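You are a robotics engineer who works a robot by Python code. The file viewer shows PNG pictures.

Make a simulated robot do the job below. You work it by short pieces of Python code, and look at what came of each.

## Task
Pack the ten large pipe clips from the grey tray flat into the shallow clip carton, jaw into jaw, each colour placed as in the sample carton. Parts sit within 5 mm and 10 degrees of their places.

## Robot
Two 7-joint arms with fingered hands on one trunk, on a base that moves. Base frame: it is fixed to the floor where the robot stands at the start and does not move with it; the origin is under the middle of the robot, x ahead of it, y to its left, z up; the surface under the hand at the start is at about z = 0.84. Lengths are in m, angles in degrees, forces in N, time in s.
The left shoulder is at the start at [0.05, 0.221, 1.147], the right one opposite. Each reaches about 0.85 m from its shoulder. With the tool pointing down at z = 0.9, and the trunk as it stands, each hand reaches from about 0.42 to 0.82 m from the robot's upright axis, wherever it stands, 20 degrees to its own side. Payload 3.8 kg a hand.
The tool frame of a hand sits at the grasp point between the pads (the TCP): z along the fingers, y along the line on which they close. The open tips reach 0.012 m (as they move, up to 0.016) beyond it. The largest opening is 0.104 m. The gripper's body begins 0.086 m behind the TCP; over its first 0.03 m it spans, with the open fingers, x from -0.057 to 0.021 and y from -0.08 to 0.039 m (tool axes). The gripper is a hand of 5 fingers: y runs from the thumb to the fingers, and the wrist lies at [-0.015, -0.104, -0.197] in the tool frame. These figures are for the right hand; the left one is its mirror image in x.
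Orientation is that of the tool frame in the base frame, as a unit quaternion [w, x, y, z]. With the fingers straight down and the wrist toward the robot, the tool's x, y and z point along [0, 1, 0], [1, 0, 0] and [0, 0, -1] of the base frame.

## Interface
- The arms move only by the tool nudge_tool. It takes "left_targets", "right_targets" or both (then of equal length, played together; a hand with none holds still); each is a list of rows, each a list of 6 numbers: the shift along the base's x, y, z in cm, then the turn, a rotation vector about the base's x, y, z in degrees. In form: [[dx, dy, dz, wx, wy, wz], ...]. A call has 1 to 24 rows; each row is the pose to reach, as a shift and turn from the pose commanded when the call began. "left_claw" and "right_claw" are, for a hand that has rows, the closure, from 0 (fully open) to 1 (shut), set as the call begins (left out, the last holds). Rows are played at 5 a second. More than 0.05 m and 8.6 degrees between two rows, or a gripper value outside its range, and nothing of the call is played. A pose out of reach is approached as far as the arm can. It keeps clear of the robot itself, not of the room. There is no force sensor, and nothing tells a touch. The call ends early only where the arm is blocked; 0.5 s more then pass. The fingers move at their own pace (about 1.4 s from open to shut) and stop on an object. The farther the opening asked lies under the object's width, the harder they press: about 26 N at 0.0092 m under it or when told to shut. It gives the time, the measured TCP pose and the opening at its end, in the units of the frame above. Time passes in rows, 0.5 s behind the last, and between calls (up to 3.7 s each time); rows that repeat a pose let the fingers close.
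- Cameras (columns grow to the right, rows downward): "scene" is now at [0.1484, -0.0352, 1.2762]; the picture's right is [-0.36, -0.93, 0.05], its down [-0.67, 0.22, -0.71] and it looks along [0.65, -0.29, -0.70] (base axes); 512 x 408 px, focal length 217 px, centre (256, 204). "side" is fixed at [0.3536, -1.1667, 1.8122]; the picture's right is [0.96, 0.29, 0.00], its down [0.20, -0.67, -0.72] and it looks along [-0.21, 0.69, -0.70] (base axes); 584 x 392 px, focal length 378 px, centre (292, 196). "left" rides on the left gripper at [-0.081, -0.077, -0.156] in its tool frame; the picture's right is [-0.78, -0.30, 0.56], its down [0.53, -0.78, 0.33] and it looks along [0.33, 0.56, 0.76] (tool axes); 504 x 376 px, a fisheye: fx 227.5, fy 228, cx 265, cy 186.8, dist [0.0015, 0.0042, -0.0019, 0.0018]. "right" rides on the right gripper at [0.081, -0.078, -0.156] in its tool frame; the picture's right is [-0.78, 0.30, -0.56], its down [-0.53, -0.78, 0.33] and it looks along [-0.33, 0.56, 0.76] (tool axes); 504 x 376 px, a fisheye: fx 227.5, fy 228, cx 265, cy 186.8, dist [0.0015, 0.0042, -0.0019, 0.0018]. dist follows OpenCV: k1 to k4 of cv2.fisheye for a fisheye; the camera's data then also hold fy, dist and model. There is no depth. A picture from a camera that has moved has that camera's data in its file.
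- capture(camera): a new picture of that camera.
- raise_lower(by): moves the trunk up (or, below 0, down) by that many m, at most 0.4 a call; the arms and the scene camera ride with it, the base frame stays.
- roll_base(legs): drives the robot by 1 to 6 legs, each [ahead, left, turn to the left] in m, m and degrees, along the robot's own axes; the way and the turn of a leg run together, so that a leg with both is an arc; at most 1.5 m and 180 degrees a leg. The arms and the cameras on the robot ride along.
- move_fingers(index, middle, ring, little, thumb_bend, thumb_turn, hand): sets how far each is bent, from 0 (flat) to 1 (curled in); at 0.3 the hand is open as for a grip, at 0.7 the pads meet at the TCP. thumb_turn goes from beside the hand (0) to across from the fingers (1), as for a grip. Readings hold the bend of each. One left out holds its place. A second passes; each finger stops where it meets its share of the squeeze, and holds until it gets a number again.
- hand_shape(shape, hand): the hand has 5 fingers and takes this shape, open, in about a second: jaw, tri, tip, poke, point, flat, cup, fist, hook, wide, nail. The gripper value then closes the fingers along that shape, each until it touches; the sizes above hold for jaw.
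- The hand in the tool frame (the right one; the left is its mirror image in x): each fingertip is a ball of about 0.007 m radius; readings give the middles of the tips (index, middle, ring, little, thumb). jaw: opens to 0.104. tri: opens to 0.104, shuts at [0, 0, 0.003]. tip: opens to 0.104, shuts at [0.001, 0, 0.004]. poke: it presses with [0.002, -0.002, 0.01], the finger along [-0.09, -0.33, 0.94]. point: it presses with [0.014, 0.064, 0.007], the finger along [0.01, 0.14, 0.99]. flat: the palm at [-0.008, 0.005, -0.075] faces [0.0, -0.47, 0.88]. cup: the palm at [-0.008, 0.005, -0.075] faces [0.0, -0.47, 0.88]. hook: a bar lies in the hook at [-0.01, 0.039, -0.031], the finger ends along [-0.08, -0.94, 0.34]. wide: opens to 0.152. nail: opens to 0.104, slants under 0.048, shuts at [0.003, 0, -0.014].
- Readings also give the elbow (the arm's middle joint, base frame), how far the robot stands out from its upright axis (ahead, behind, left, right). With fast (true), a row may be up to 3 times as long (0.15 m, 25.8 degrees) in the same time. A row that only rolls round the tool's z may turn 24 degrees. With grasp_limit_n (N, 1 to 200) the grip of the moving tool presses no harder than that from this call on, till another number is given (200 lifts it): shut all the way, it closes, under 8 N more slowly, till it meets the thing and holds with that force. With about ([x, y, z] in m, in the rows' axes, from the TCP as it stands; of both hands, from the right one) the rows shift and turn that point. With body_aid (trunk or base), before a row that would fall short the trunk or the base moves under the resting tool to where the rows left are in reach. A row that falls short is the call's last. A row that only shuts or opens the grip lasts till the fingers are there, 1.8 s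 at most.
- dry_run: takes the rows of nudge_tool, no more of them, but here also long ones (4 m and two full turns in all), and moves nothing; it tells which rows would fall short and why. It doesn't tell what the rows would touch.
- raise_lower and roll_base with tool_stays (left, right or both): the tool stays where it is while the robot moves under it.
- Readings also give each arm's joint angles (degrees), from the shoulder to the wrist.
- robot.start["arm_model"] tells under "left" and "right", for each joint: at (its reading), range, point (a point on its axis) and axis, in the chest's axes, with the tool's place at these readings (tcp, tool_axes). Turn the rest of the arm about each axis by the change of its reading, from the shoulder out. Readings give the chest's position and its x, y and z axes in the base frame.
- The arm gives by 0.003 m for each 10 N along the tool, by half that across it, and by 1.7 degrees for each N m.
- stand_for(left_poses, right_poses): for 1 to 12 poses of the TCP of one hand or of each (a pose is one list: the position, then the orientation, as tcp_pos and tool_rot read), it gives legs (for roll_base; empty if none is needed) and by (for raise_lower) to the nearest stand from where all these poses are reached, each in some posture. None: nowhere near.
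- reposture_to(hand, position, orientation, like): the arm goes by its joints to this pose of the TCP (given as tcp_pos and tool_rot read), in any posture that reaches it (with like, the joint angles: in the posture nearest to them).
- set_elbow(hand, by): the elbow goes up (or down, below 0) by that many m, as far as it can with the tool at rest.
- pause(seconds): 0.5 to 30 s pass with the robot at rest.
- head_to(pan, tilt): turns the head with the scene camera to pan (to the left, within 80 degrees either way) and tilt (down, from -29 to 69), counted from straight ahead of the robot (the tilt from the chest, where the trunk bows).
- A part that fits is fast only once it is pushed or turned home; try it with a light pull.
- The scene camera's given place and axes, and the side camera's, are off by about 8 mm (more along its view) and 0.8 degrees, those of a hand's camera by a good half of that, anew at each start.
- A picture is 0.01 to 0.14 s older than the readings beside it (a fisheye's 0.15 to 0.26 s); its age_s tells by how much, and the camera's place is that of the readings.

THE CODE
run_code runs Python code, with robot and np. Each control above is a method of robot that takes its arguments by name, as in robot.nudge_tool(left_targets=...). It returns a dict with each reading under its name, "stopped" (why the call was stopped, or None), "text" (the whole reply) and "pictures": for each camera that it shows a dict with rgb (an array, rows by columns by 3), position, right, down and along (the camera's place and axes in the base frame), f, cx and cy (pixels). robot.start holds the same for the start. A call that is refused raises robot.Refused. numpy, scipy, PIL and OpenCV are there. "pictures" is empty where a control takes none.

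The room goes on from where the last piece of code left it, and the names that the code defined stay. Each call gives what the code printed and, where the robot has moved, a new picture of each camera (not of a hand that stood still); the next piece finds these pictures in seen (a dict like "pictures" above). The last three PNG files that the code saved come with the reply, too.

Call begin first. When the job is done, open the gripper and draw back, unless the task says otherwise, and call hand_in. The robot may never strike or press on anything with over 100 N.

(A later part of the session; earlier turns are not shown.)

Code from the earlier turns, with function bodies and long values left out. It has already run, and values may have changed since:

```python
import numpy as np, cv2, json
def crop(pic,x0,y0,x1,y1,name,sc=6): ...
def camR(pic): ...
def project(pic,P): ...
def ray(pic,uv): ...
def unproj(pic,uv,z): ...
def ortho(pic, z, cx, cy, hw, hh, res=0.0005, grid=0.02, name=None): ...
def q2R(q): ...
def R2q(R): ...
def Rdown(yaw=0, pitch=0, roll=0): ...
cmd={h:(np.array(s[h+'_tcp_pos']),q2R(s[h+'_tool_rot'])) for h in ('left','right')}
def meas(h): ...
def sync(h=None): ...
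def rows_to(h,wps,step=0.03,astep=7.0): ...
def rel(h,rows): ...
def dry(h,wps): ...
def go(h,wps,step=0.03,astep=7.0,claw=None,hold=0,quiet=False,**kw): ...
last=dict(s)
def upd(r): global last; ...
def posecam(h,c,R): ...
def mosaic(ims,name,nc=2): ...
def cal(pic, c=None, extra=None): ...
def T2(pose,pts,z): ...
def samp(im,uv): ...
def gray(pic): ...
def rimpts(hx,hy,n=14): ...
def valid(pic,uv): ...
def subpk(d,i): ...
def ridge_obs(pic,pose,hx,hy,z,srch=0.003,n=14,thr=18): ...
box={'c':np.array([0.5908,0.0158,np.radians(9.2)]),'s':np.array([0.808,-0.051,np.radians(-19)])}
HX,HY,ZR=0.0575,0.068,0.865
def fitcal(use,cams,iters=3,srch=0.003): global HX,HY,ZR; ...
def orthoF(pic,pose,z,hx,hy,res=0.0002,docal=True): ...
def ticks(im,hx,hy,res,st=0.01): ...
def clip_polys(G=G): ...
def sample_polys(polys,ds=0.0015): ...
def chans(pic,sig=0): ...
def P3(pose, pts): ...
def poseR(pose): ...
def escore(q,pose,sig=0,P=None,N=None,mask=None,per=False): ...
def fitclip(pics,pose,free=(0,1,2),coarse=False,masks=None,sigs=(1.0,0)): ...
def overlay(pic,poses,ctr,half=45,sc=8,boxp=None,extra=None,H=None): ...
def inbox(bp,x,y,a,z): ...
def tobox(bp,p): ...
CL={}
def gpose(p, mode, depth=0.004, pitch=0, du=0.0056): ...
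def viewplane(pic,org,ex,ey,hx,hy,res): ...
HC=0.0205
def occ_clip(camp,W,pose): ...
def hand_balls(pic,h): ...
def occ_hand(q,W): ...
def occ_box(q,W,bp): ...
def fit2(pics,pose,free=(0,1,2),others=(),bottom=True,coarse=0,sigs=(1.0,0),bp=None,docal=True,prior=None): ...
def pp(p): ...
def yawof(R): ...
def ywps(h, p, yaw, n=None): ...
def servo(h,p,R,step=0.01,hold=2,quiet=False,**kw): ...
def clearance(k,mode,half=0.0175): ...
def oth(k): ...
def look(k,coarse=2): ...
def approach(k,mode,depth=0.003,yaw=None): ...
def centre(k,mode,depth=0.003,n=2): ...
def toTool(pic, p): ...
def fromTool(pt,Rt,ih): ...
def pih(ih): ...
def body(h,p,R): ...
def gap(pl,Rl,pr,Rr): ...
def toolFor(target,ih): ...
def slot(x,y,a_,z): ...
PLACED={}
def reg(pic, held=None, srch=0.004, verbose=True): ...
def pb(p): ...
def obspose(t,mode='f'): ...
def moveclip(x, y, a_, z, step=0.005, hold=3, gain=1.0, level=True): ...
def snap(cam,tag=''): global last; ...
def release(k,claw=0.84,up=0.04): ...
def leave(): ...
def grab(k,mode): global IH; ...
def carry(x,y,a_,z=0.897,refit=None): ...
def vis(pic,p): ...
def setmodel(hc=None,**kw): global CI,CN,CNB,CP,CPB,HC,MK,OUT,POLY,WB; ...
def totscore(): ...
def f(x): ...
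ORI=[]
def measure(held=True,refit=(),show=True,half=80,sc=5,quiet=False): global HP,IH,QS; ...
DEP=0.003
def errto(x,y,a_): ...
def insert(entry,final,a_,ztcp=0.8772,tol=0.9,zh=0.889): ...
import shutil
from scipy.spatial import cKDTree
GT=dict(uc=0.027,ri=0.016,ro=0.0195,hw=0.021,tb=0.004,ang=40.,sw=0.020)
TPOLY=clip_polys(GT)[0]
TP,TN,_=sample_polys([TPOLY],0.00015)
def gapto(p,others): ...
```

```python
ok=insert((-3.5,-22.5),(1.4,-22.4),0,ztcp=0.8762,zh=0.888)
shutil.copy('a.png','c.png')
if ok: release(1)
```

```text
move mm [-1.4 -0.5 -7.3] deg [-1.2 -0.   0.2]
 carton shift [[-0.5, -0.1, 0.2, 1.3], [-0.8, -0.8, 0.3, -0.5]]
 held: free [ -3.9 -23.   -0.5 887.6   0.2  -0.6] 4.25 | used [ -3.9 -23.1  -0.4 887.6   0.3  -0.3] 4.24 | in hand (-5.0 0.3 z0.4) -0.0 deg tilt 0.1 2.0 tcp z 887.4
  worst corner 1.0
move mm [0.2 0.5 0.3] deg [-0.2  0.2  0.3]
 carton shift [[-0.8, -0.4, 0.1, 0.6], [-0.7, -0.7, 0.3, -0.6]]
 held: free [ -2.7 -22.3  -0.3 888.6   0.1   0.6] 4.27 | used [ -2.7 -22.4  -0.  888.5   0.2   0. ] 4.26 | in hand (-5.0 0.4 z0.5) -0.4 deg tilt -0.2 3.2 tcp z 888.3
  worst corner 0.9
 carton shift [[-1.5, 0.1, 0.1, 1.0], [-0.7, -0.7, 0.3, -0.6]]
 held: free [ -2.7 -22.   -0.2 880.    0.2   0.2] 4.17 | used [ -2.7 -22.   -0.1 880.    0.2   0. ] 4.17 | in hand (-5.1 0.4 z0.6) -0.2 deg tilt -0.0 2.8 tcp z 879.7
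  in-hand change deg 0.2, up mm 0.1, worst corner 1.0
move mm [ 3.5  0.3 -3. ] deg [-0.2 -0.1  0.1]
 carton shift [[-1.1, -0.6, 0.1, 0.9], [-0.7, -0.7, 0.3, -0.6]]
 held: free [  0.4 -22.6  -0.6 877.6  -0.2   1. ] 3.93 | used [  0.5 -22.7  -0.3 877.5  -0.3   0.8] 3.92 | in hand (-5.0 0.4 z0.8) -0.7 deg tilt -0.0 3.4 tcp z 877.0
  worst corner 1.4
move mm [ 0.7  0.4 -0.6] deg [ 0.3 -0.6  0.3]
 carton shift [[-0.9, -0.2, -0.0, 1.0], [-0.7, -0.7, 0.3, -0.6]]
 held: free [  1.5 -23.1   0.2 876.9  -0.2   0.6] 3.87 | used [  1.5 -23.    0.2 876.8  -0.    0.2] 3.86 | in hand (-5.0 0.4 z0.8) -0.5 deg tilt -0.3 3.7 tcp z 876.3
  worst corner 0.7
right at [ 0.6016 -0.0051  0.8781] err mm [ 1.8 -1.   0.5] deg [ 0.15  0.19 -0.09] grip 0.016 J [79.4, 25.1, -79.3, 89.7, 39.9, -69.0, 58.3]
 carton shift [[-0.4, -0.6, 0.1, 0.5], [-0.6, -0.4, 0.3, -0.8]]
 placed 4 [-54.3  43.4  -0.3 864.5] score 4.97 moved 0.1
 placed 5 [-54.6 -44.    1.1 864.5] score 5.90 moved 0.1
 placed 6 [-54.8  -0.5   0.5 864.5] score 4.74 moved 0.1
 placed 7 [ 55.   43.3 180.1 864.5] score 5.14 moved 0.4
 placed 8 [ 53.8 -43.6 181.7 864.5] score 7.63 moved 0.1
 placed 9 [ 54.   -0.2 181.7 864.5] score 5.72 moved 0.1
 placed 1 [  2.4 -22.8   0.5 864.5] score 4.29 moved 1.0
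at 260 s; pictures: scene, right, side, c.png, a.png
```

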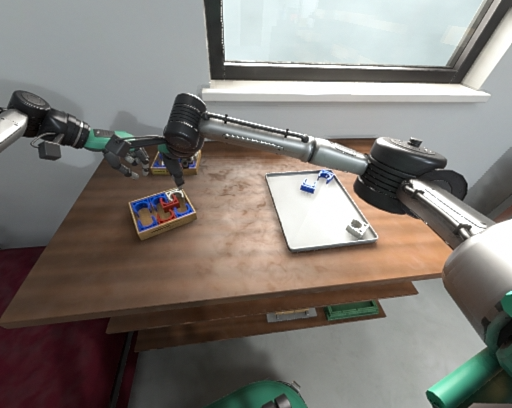

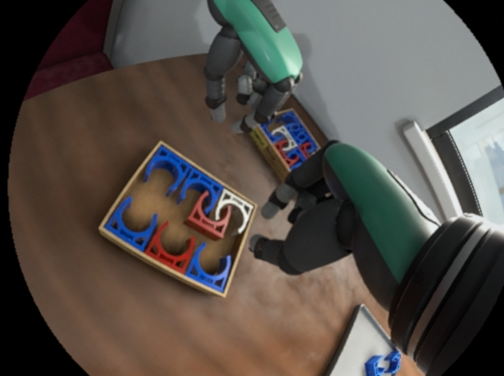

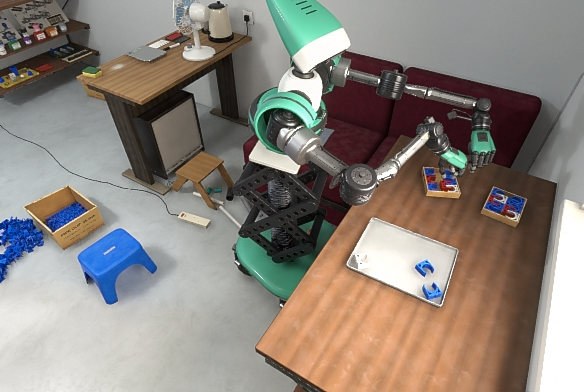

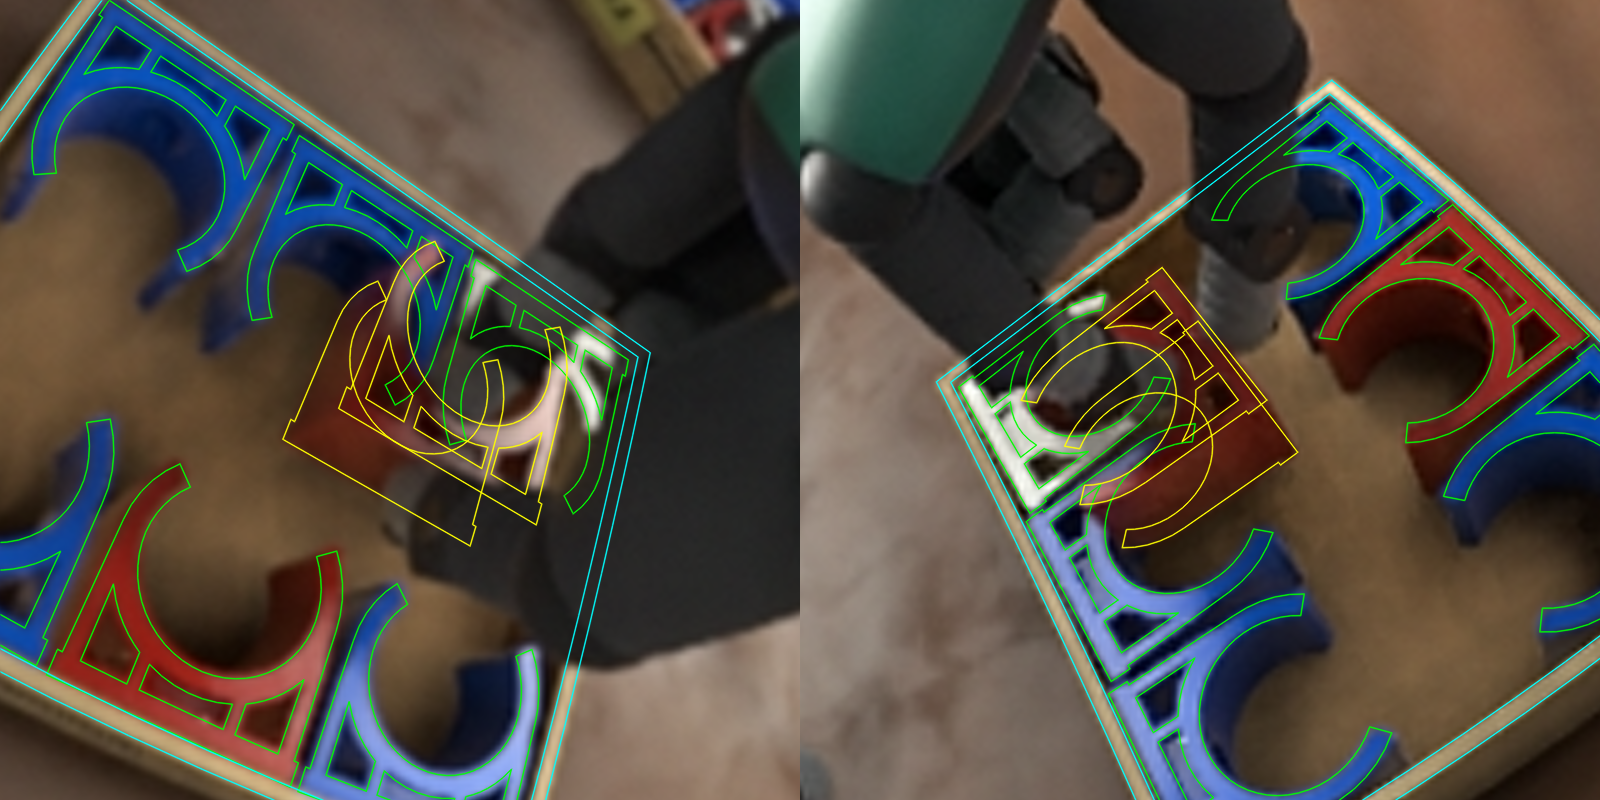

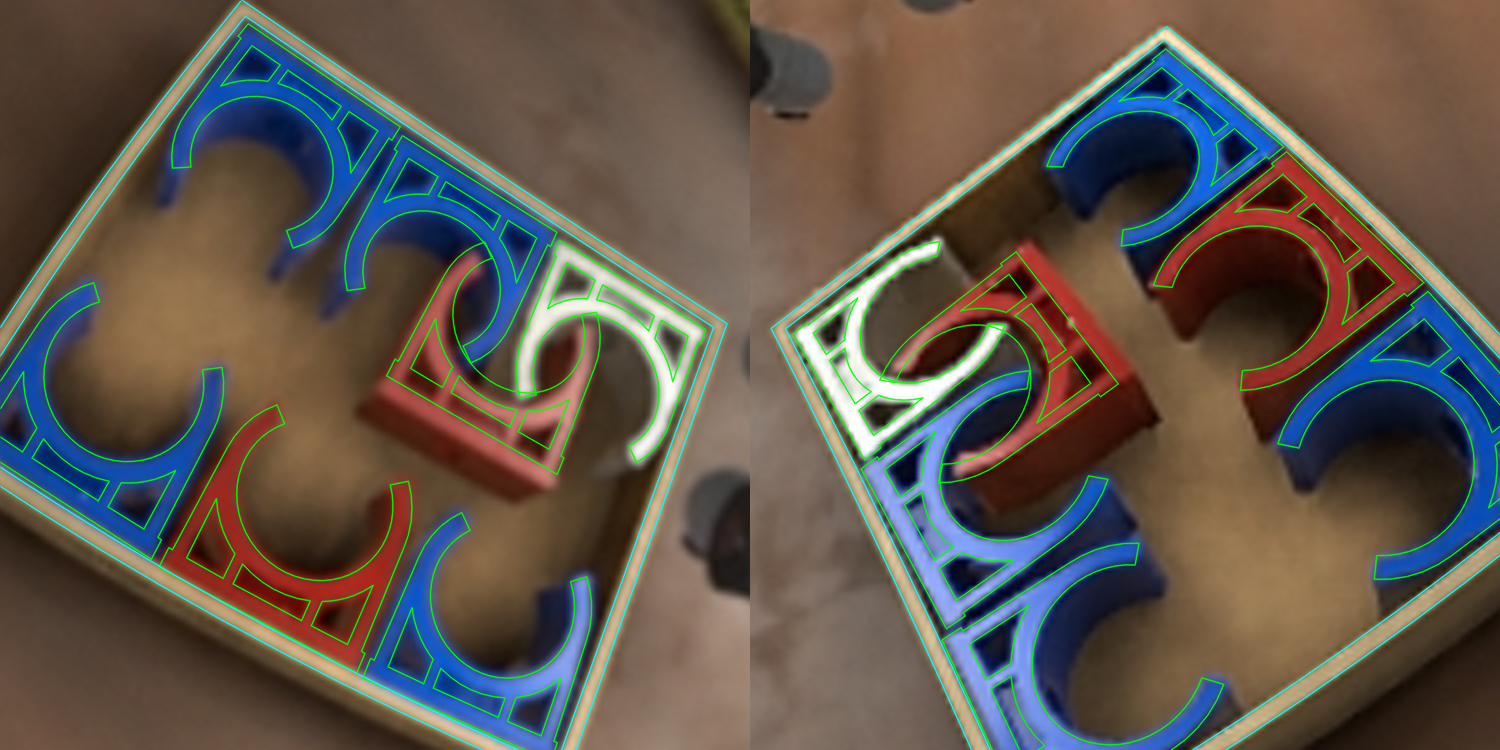

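```python
def refit(k,guess=None,coarse=3,free=(0,1,2,3,4,5)):
    p0=PLACED[k] if guess is None else slot(*guess,0.8645)
    o=[PLACED[j] for j in PLACED if j!=k]
    p,s_=fit2(QS,p0[:4],others=o,bottom=False,bp=box['c'],coarse=coarse)
    p6,s6=fit2(QS,np.r_[p,0,0],free=free,others=o,bottom=False,bp=box['c'])
    print(k,pb(p),round(s_,2),'| free',pb(p6),round(s6,2)); PLACED[k]=p
def show(half=75,sc=5):
    mosaic([overlay(q,list(PLACED.values()),np.r_[box['c'][:2],ZR],half,sc,box['c']) for q in QS],'a.png')
refit(1,(-1,-22.8,0)); show()
print(gapto(PLACED[1],{k:v for k,v in PLACED.items() if k!=1}))
```

```text
1 [ -1.4 -22.9   0.8 864.5] 5.71 | free [ -1.4 -22.8   0.7 864.8  -0.3   0.5] 5.72
{8: np.float64(2.1), 9: np.float64(3.4)}
at 260 s; pictures: a.png
```

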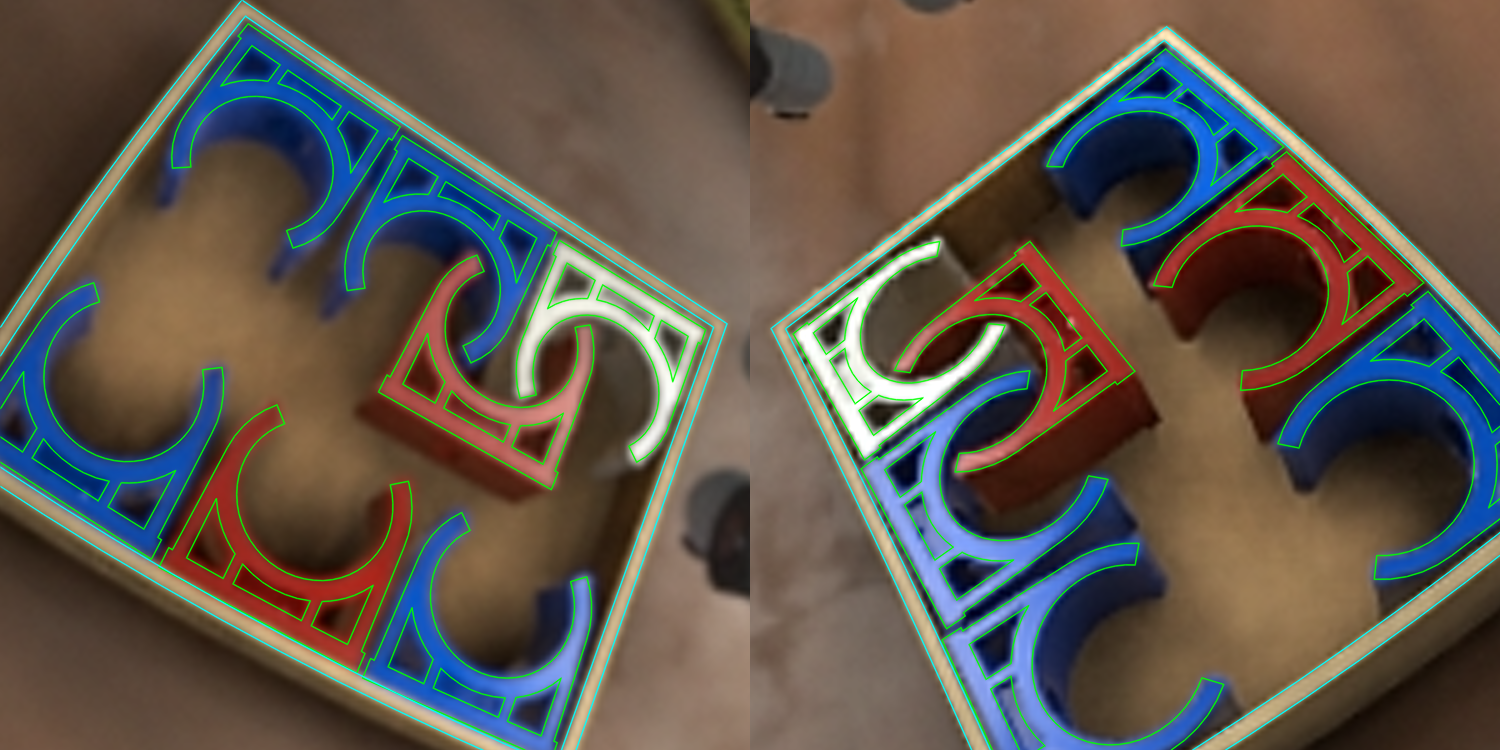

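```python
def release(k,claw=0.84,up=0.04):
    go('right',[(cmd['right'][0],None)],claw=claw,hold=4)
    go('right',[(cmd['right'][0]+[0,0,0.012],None)],step=0.006,quiet=True)
    go('right',[(cmd['right'][0]+[0,-0.045,up],None)],step=0.015,hold=2,quiet=True)
    PLACED[k]=np.r_[HP[:3],0.8645]
    CL.pop(k,None)
    measure(held=False,refit=[j for j in PLACED if j!=k],show=False); refit(k,coarse=4); show()
leave()
if approach(2,'f',DEP):
    if grab(2,'f'):
        ORI.clear(); carry(-4,21.2,0,refit=[])
```

```text
right at [ 0.5408 -0.3927  0.8902] err mm [ 0.2  0.3 -1.3] deg [-0.17 -0.19  0.25] grip 0.0194 J [72.9, 70.1, -70.3, 105.3, 43.9, -82.4, 83.0]
 look 2 (537.5 -389.8 z866.0) -45.9 deg score 4.18 moved 1.1 mm
 look 2 (537.8 -389.3 z866.0) -45.8 deg score 4.09 moved 0.6 mm
right at [ 0.5416 -0.3941  0.8656] err mm [ 0.8 -0.7 -1.6] deg [-0.22 -0.19 -0.01] grip 0.0194 J [72.4, 69.7, -73.4, 104.0, 42.5, -79.5, 84.8]
 look 2 (537.5 -388.6 z866.0) -46.0 deg score 3.94 moved 0.8 mm
 off in tool mm [ 0.8 -0.8 -0.1] yaw -0.1
 off in tool mm [ 0.8 -0.8 -0.1] yaw -0.1
tips [0.0017, 0.0086, 0.0045] [0.0003, -0.0129, 0.0024] 0.0082
in hand (-6.7 0.4 z-0.5) 3.6 deg tilt -0.0 0.2 4.07
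in hand (-6.4 0.8 z0.3) 3.1 deg tilt 0.1 2.9 4.02 0.0082 [0.1708, -0.488, 1.1055]
right at [0.5922 0.0374 0.8977] err mm [ 1.8 -0.3  0.7] deg [ 0.28 -0.16 -0.12] grip 0.005 J [81.4, 17.8, -79.0, 87.6, 38.2, -75.7, 64.6]
[0.3292, -0.282, 1.0689]
 carton shift [[-1.1, -0.9, 0.2, 1.3], [-0.3, -0.3, 0.3, -0.8]]
 held: free [ -0.8  21.9  -6.6 894.8   0.8   2. ] 4.14 | used [ -0.8  21.9  -6.6 894.7   0.8   2. ] 4.14 | in hand (-5.3 1.3 z-1.1) -3.3 deg tilt 0.3 5.1 tcp z 896.2
at 277 s; pictures: scene, right, left, side, b.png, a.png
```

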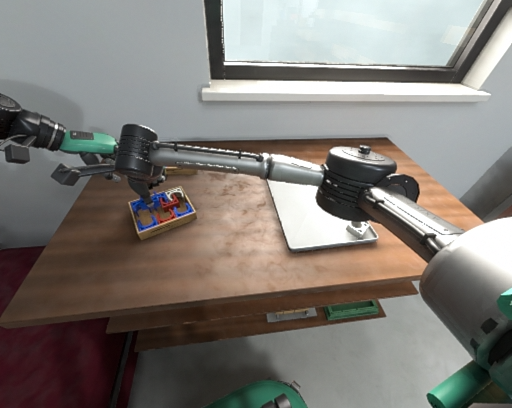

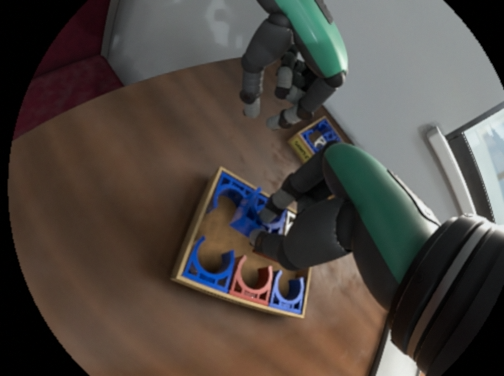

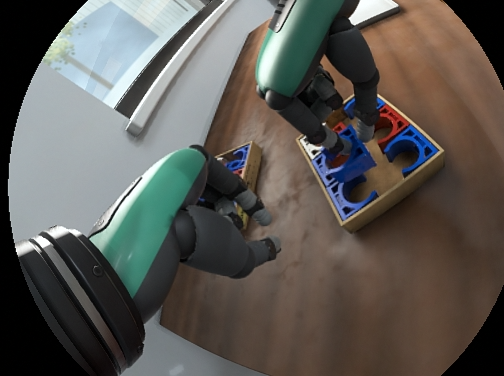

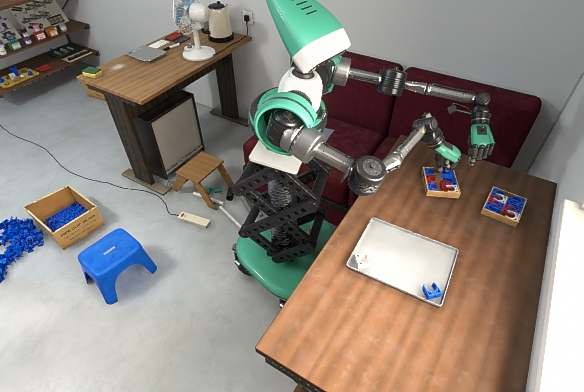

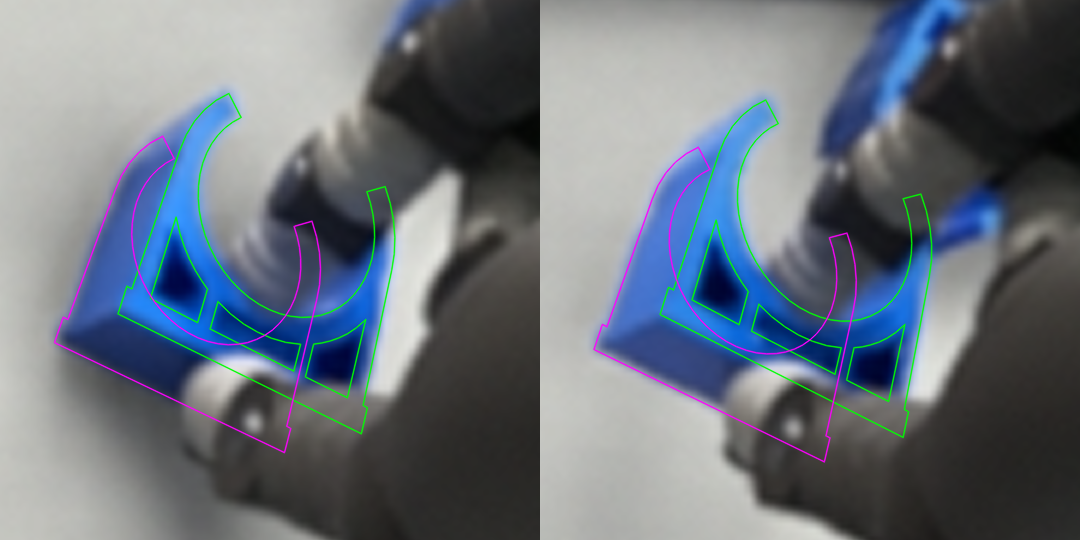

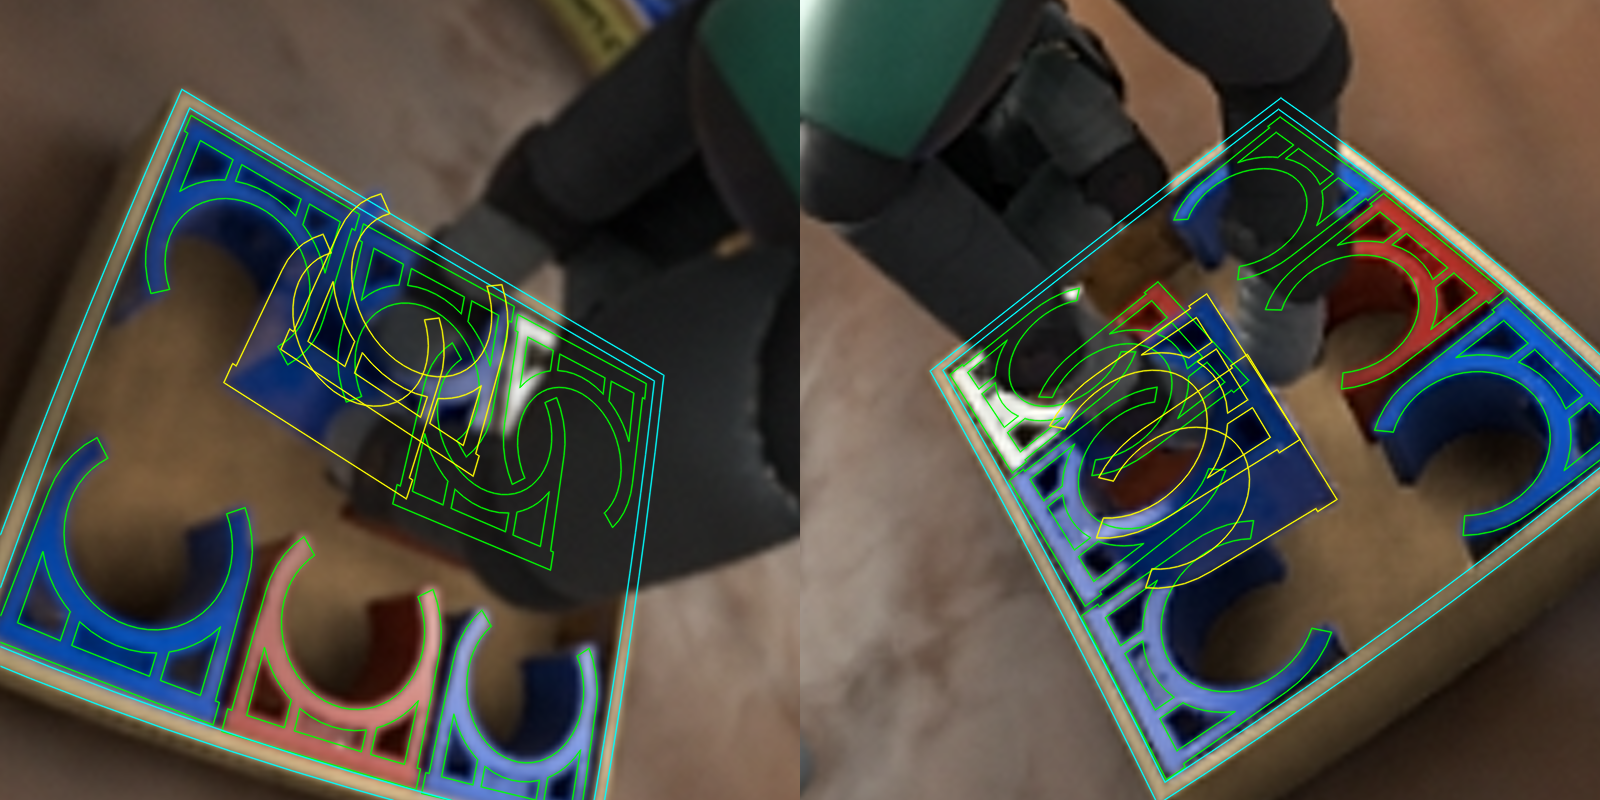

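```python
def rawview(name='b.png',half=50,sc=8):
    ims=[];ims2=[]
    for q in QS:
        q2=dict(q); q2['rgb']=(255*(q['rgb']/255.)**0.65).astype(np.uint8); c=P3(HP,[0.017,0,-0.008])
        ims.append(overlay(q2,[],c,half,sc)); ims2.append(overlay(q2,[HP],c,half,sc,H=HC))
    mosaic(ims+ims2,name)
moveclip(-6,21.2,0,0.891); ORI.clear(); measure(show=False)
moveclip(-6,21.2,0,0.889); measure(show=False); rawview(half=45,sc=7)
print(gapto(HP,PLACED))
```

```text
move mm [-5.1 -0.9 -3.5] deg [-0.6 -2.1  6.6]
 carton shift [[-0.8, -0.3, 0.1, 0.7], [-0.3, -0.4, 0.3, -0.8]]
 held: free [ -7.   21.1   2.2 891.1   0.1  -0.7] 3.68 | used [ -7.   21.1   2.2 891.1   0.1  -0.7] 3.67 | in hand (-5.7 0.9 z-1.1) -1.2 deg tilt 0.5 3.9 tcp z 892.7
move mm [ 1.   0.1 -2.2] deg [-0.2  0.7 -2.2]
 carton shift [[-0.9, -0.6, 0.2, 1.1], [-0.3, -0.2, 0.3, -0.8]]
 held: free [ -6.1  20.4   1.3 888.7   0.1  -0.8] 3.68 | used [ -6.1  20.5   0.7 888.7  -0.1  -0.6] 3.68 | in hand (-5.8 0.6 z-0.9) -0.1 deg tilt 1.1 3.6 tcp z 890.1
{7: np.float64(5.4), 9: np.float64(5.1), 1: np.float64(1.5)}
at 280 s; pictures: scene, right, side, b.png
```

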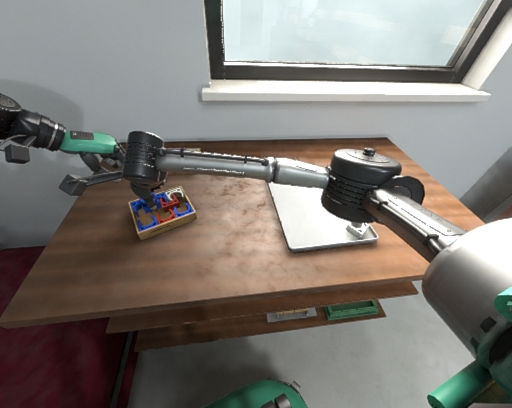

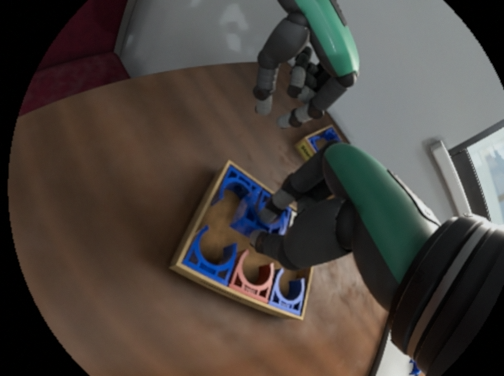

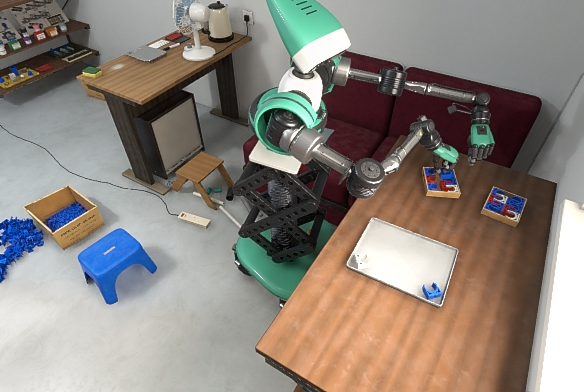

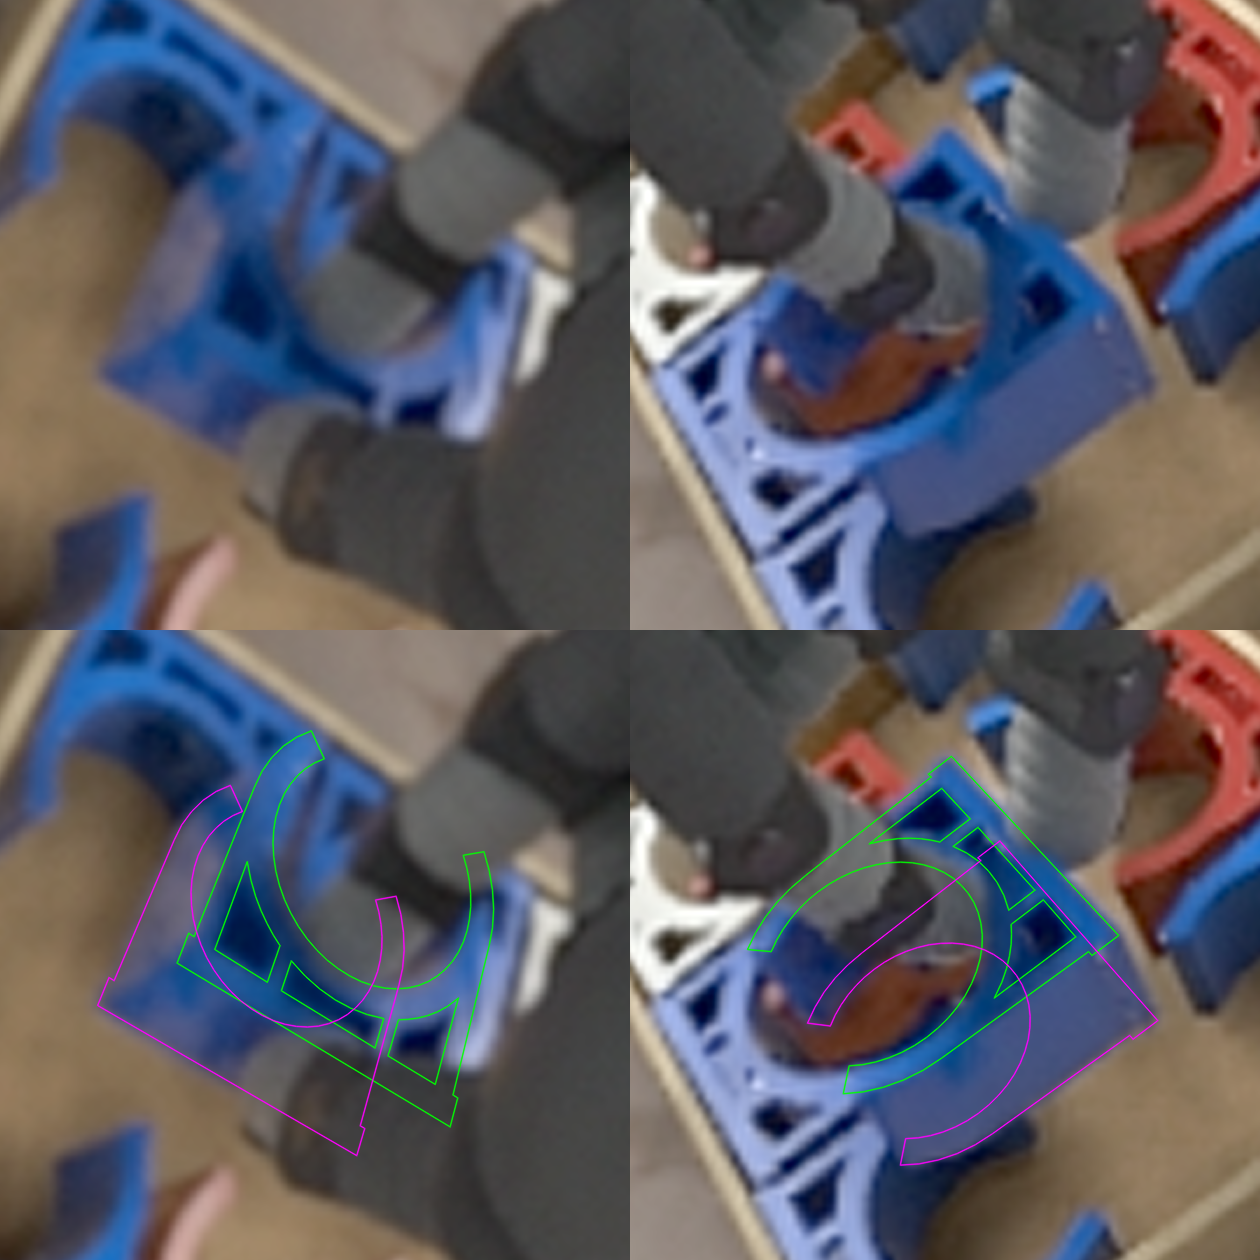

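```python
ok=insert((-5,21.6),(0.0,21.0),0,ztcp=0.8755,zh=0.888)
shutil.copy('a.png','c.png')
if ok: release(2)
```

```text
move mm [ 0.9  1.2 -0.7] deg [ 0.   0.6 -0.7]
 carton shift [[-1.1, -0.5, 0.1, 0.8], [-0.2, -0.3, 0.3, -0.9]]
 held: free [ -5.7  20.3   4.5 888.5  -0.1  -1.5] 3.77 | used [ -5.7  21.1   1.4 888.7   0.2  -0.4] 3.52 | in hand (-6.0 -0.8 z-1.1) 4.0 deg tilt 0.7 2.0 tcp z 889.9
  worst corner 1.3
move mm [ 0.5  0.3 -0.6] deg [-0.2  0.3 -1.1]
 carton shift [[-0.6, -0.6, 0.1, 0.7], [-0.1, -0.4, 0.3, -1.0]]
 held: free [ -4.5  21.3   1.1 887.6  -1.2   0.3] 3.68 | used [ -4.5  21.3   1.3 887.5  -0.5  -0.3] 3.66 | in hand (-5.4 -0.3 z-1.3) 1.6 deg tilt -0.0 3.7 tcp z 889.2
  worst corner 1.2
move mm [-0.4  0.1  0.4] deg [ 0.4  0.3 -1.1]
 carton shift [[-0.9, -0.4, 0.1, 0.9], [-0.3, -0.5, 0.3, -0.8]]
 held: free [ -4.8  20.9   0.2 888.4  -0.9   0.3] 3.78 | used [ -4.8  20.8   0.9 888.4  -0.7   0.1] 3.74 | in hand (-5.5 -0.3 z-1.2) 1.8 deg tilt -0.1 3.2 tcp z 889.9
  worst corner 1.2
move mm [-0.3  0.5 -0.3] deg [ 0.5  0.  -0.7]
 carton shift [[-0.8, -0.4, 0.1, 1.3], [-0.3, -0.4, 0.3, -0.8]]
 held: free [ -5.5  21.8  -0.9 887.8   0.2   1. ] 3.91 | used [ -5.5  21.8  -0.9 887.8  -0.1   0.9] 3.90 | in hand (-5.5 -0.2 z-1.3) 1.6 deg tilt 0.4 3.7 tcp z 889.3
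  worst corner 1.1
 carton shift [[-0.8, -0.5, 0.2, 1.2], [-0.4, -0.3, 0.3, -0.8]]
 held: free [ -5.2  21.9   1.3 879.4   0.9   0.6] 3.76 | used [ -5.3  22.3  -0.1 879.5   0.2   0.7] 3.67 | in hand (-5.8 -0.3 z-1.6) 3.8 deg tilt 1.2 3.3 tcp z 881.2
  in-hand change deg 2.5, up mm -0.1, worst corner 1.0
move mm [ 4.6 -0.3 -4.8] deg [-0.1 -0.7  0.1]
 carton shift [[-0.8, -0.6, 0.2, 0.7], [-0.2, -0.3, 0.3, -0.9]]
 held: free [ -0.6  20.6   1.4 875.    0.4  -0.1] 3.69 | used [ -0.6  20.8   0.6 875.    0.5  -0.2] 3.65 | in hand (-5.7 -0.3 z-1.5) 3.9 deg tilt 0.7 3.6 tcp z 876.9
  worst corner 0.9
move mm [ 0.5  0.2 -1.2] deg [-0.4  0.1 -0.5]
 carton shift [[-0.6, -0.2, 0.2, 1.3], [-0.2, -0.3, 0.3, -0.9]]
 held: free [ -0.5  20.7   0.8 873.9   0.1   0.4] 3.67 | used [ -0.5  20.7   0.8 873.8   0.1   0.2] 3.66 | in hand (-5.8 -0.3 z-1.5) 3.8 deg tilt 0.9 3.8 tcp z 875.8
  worst corner 0.8
move mm [ 0.3  0.2 -0.2] deg [-0.1 -0.1 -0.7]
 carton shift [[-0.3, -0.6, 0.3, 0.9], [-0.2, -0.4, 0.2, -0.9]]
 held: free [ -0.2  22.3  -5.1 874.4   0.1  -1.9] 3.73 | used [ -0.5  21.   -1.5 874.1  -0.   -0.5] 3.28 | in hand (-6.0 1.0 z-1.2) -1.6 deg tilt 0.6 1.6 tcp z 876.0
  worst corner 1.3
at 288 s; pictures: scene, right, side, a.png, c.png
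```

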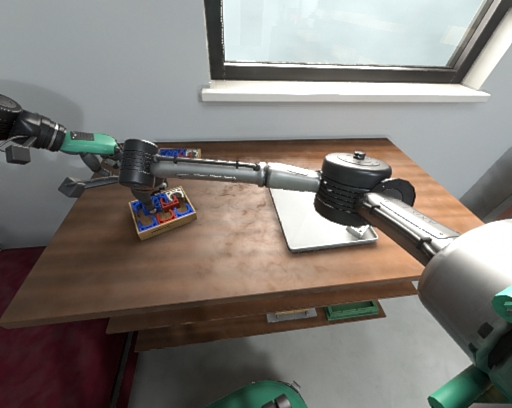

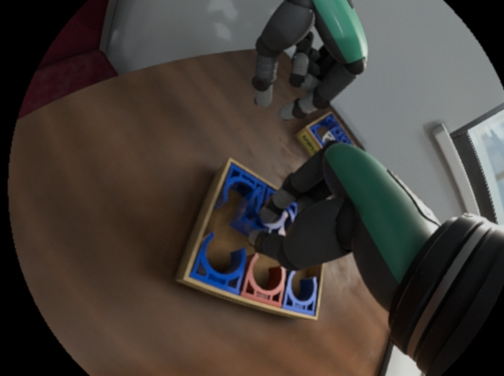

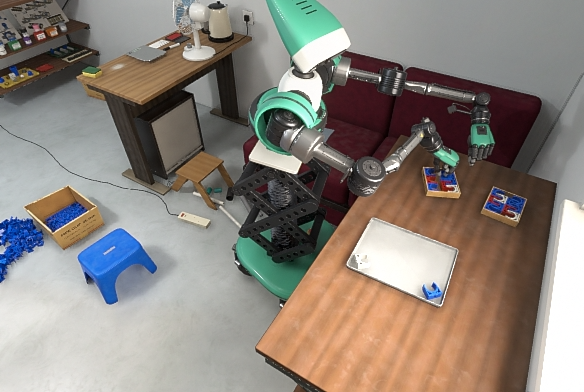

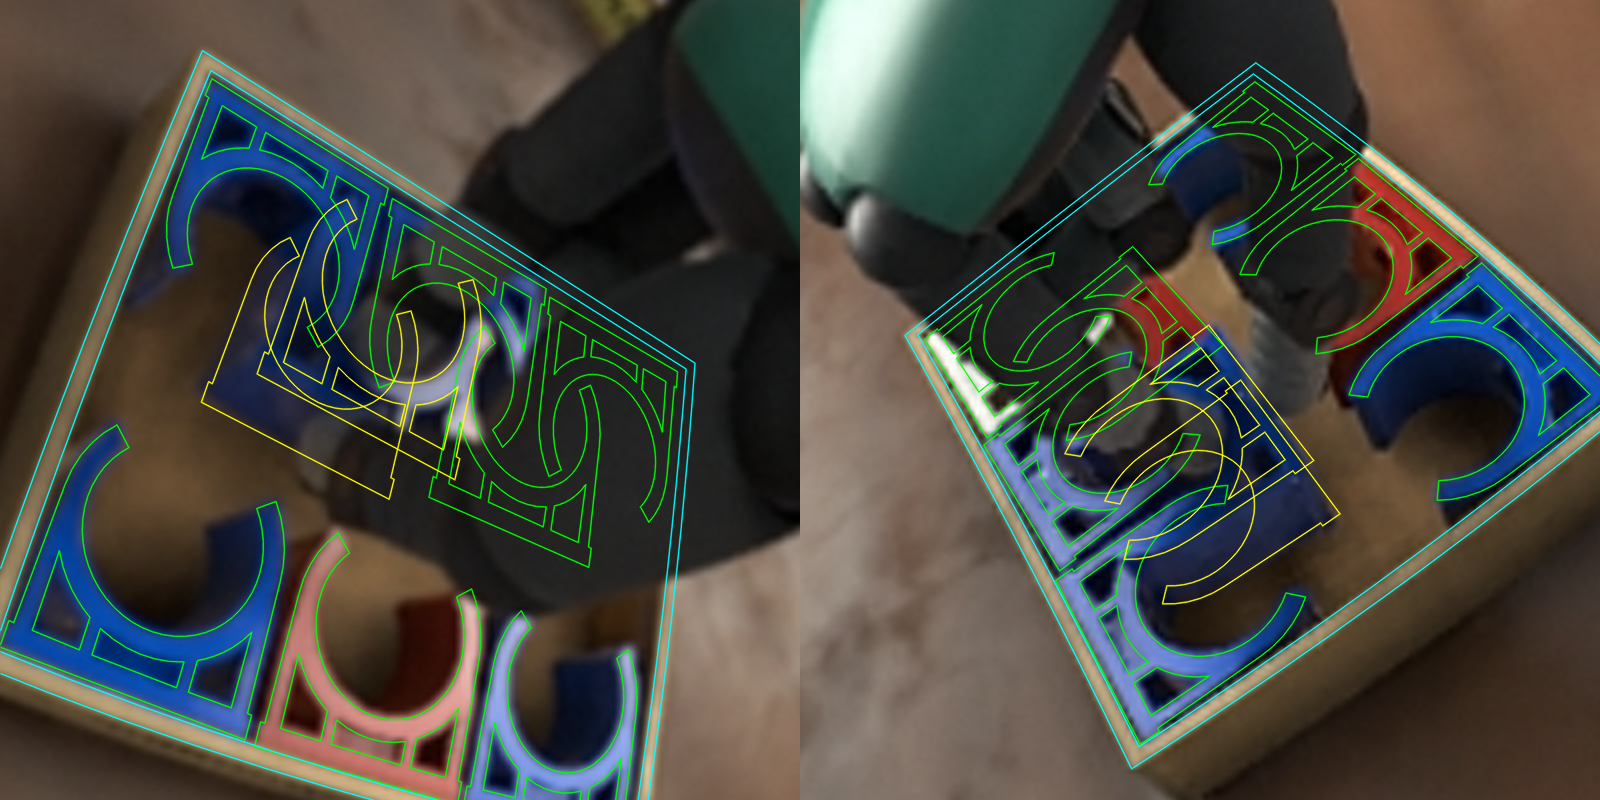

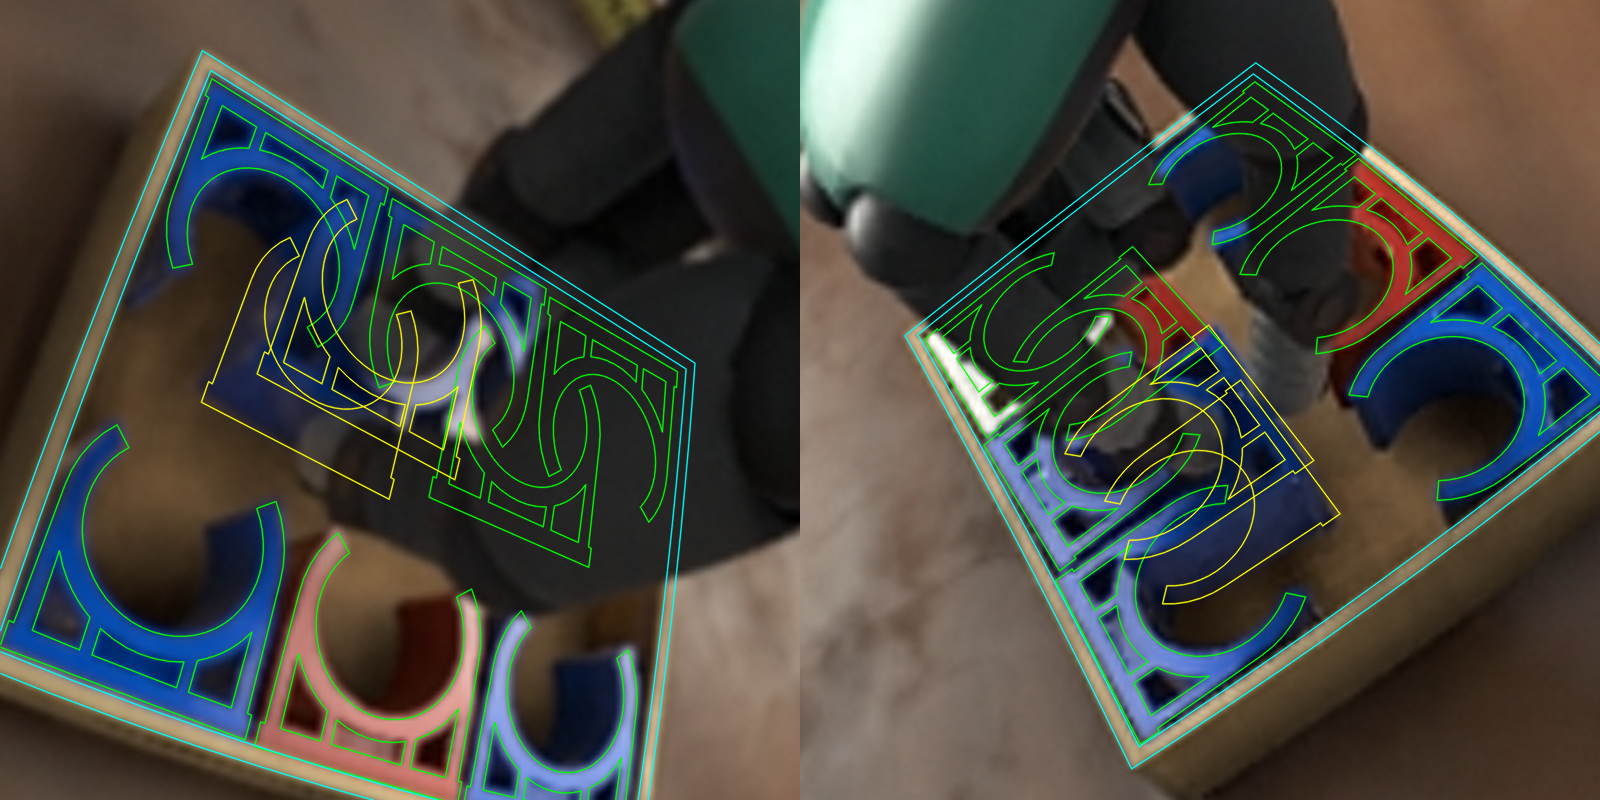

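```python
release(2)
```

```text
right at [0.594  0.039  0.8779] err mm [ 1.5 -0.1  1.3] deg [0.1  0.14 0.1 ] grip 0.0171 J [80.0, 17.1, -80.7, 86.1, 35.9, -74.2, 65.6]
 carton shift [[-0.2, -0.2, 0.2, 0.3], [0.1, -0.2, 0.2, -1.0]]
 placed 4 [-54.2  43.2  -0.2 864.5] score 5.19 moved 0.1
 placed 5 [-54.5 -43.9   1.1 864.5] score 6.00 moved 0.2
 placed 6 [-54.8  -0.6   0.7 864.5] score 5.29 moved 0.0
 placed 7 [ 54.6  42.7 181.5 864.5] score 5.40 moved 1.1
 placed 8 [ 53.7 -43.5 181.6 864.5] score 7.47 moved 0.1
 placed 9 [ 53.9  -0.2 181.8 864.5] score 5.44 moved 0.2
 placed 1 [ -1.3 -22.7   0.4 864.5] score 5.88 moved 0.1
2 [ -3.1  22.1  -4.  864.5] 5.15 | free [ -3.1  22.2  -3.8 864.5  -0.9  -0.6] 5.18
at 292 s; pictures: scene, right, side, a.png
```

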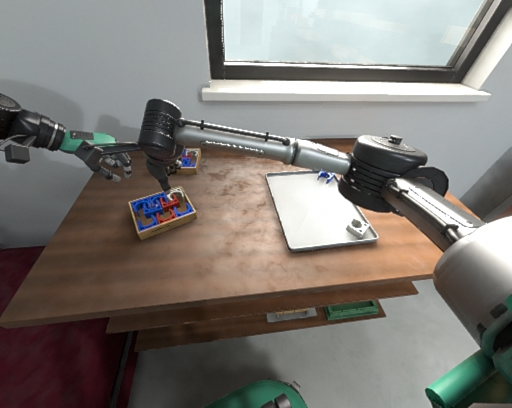

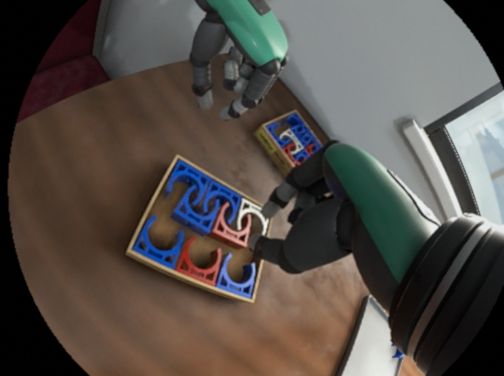

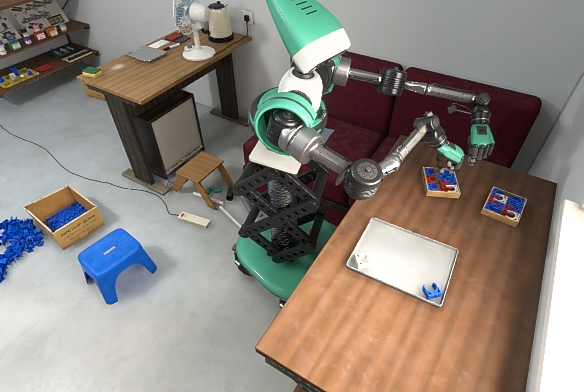

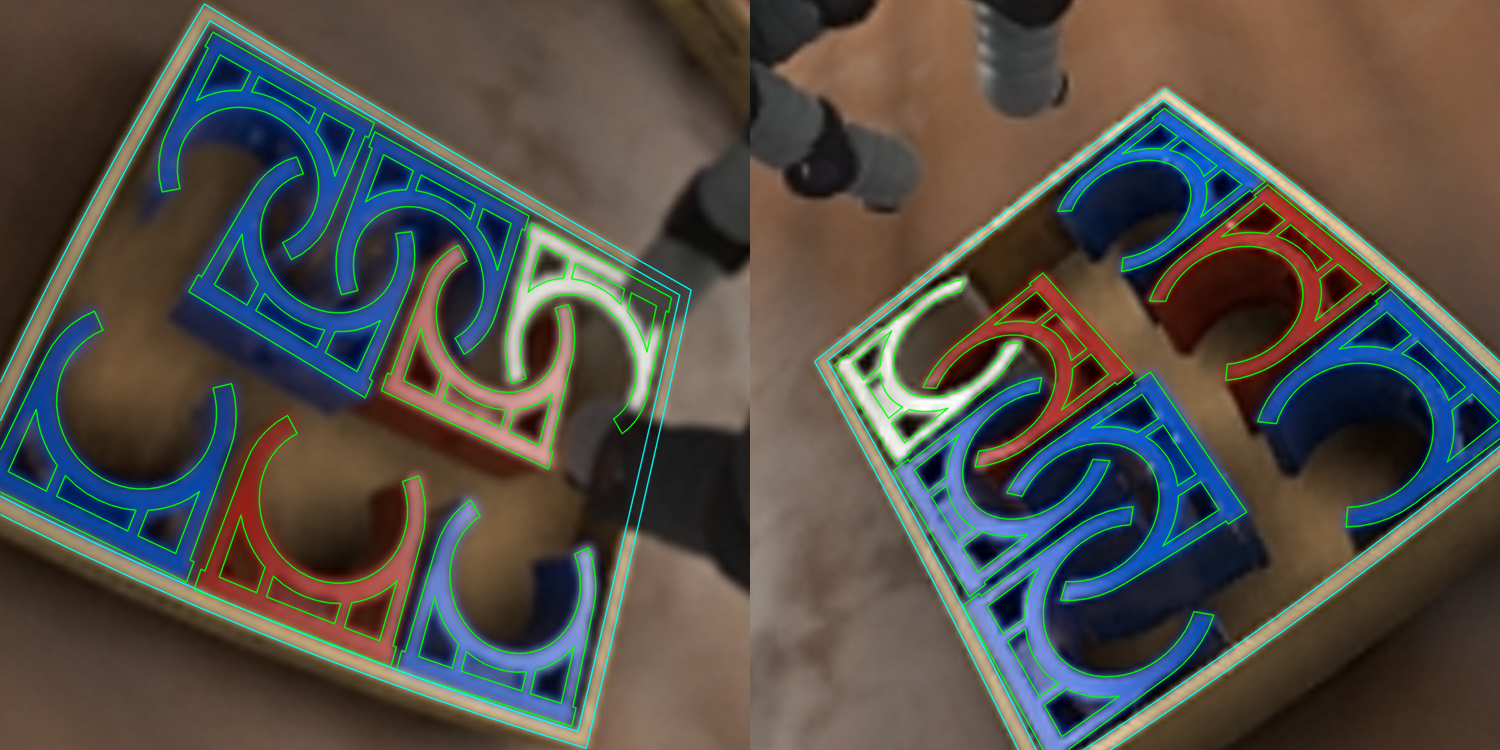

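```python
go('right',[((0.575,0.02,0.93),Rdown(9.3,15))],step=0.015,hold=1)
upd(robot.hand_shape(shape='poke',hand='right'))
tips=[np.array(last['right_fingertips'])]
for i in range(3):
    go('right',[(cmd['right'][0]+[0,0,-0.004],None)],hold=2,quiet=True); tips.append(np.array(last['right_fingertips']))
print(np.round(tips,4)[:,0],np.mean(tips[1:],0).round(4),last['right_bend'])
TIP=np.mean(tips[1:],0)[0]
measure(held=False,show=False)
def circ(c,q,r=0.007):
    d=c-q['position']; d/=np.linalg.norm(d); e1=np.cross(d,[0,0,1]); e1/=np.linalg.norm(e1); e2=np.cross(d,e1); a=np.linspace(0,2*np.pi,30)
    return c+r*(np.cos(a)[:,None]*e1+np.sin(a)[:,None]*e2)
def tipw(): return QS[0]['right_p']+q2R(QS[0]['right_q']).apply(TIP)
def showtip(half=60,sc=6):
    c=tipw(); print('tip in carton',tobox(box['c'],[c[0],c[1],0,c[2]])[[0,1,3]].round(1))
    ims=[]
    for q in QS:
        q2=dict(q); q2['rgb']=(255*(q['rgb']/255.)**0.7).astype(np.uint8); ims.append(overlay(q2,[],c,half,sc,extra=[circ(c,q)]))
    mosaic(ims,'b.png')
showtip()
```

```text
right at [0.5755 0.0192 0.9321] err mm [ 0.5 -0.8  2.1] deg [ 0.17  0.1  -0.11] grip 0.0171 J [80.8, 27.0, -79.9, 103.8, 27.5, -74.6, 70.1]
[[ 0.0018  0.0034  0.0044]
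 [ 0.0022 -0.0007  0.0029]
 [ 0.0022 -0.0007  0.0029]
 [ 0.0022 -0.0007  0.0029]] [[ 0.0022 -0.0007  0.0029]
 [-0.0095 -0.0044 -0.0474]
 [-0.0256 -0.0072 -0.0542]
 [-0.038  -0.0091 -0.0623]
 [ 0.0061 -0.0034 -0.0412]] [0.71, 0.93, 0.95, 0.96, 1.0, 1.0]
 carton shift [[-0.7, -0.5, -0.0, 1.0], [0.1, -0.5, 0.2, -1.1]]
tip in carton [-14.2   7.6 914.4]
at 297 s; pictures: scene, right, side, b.png
```

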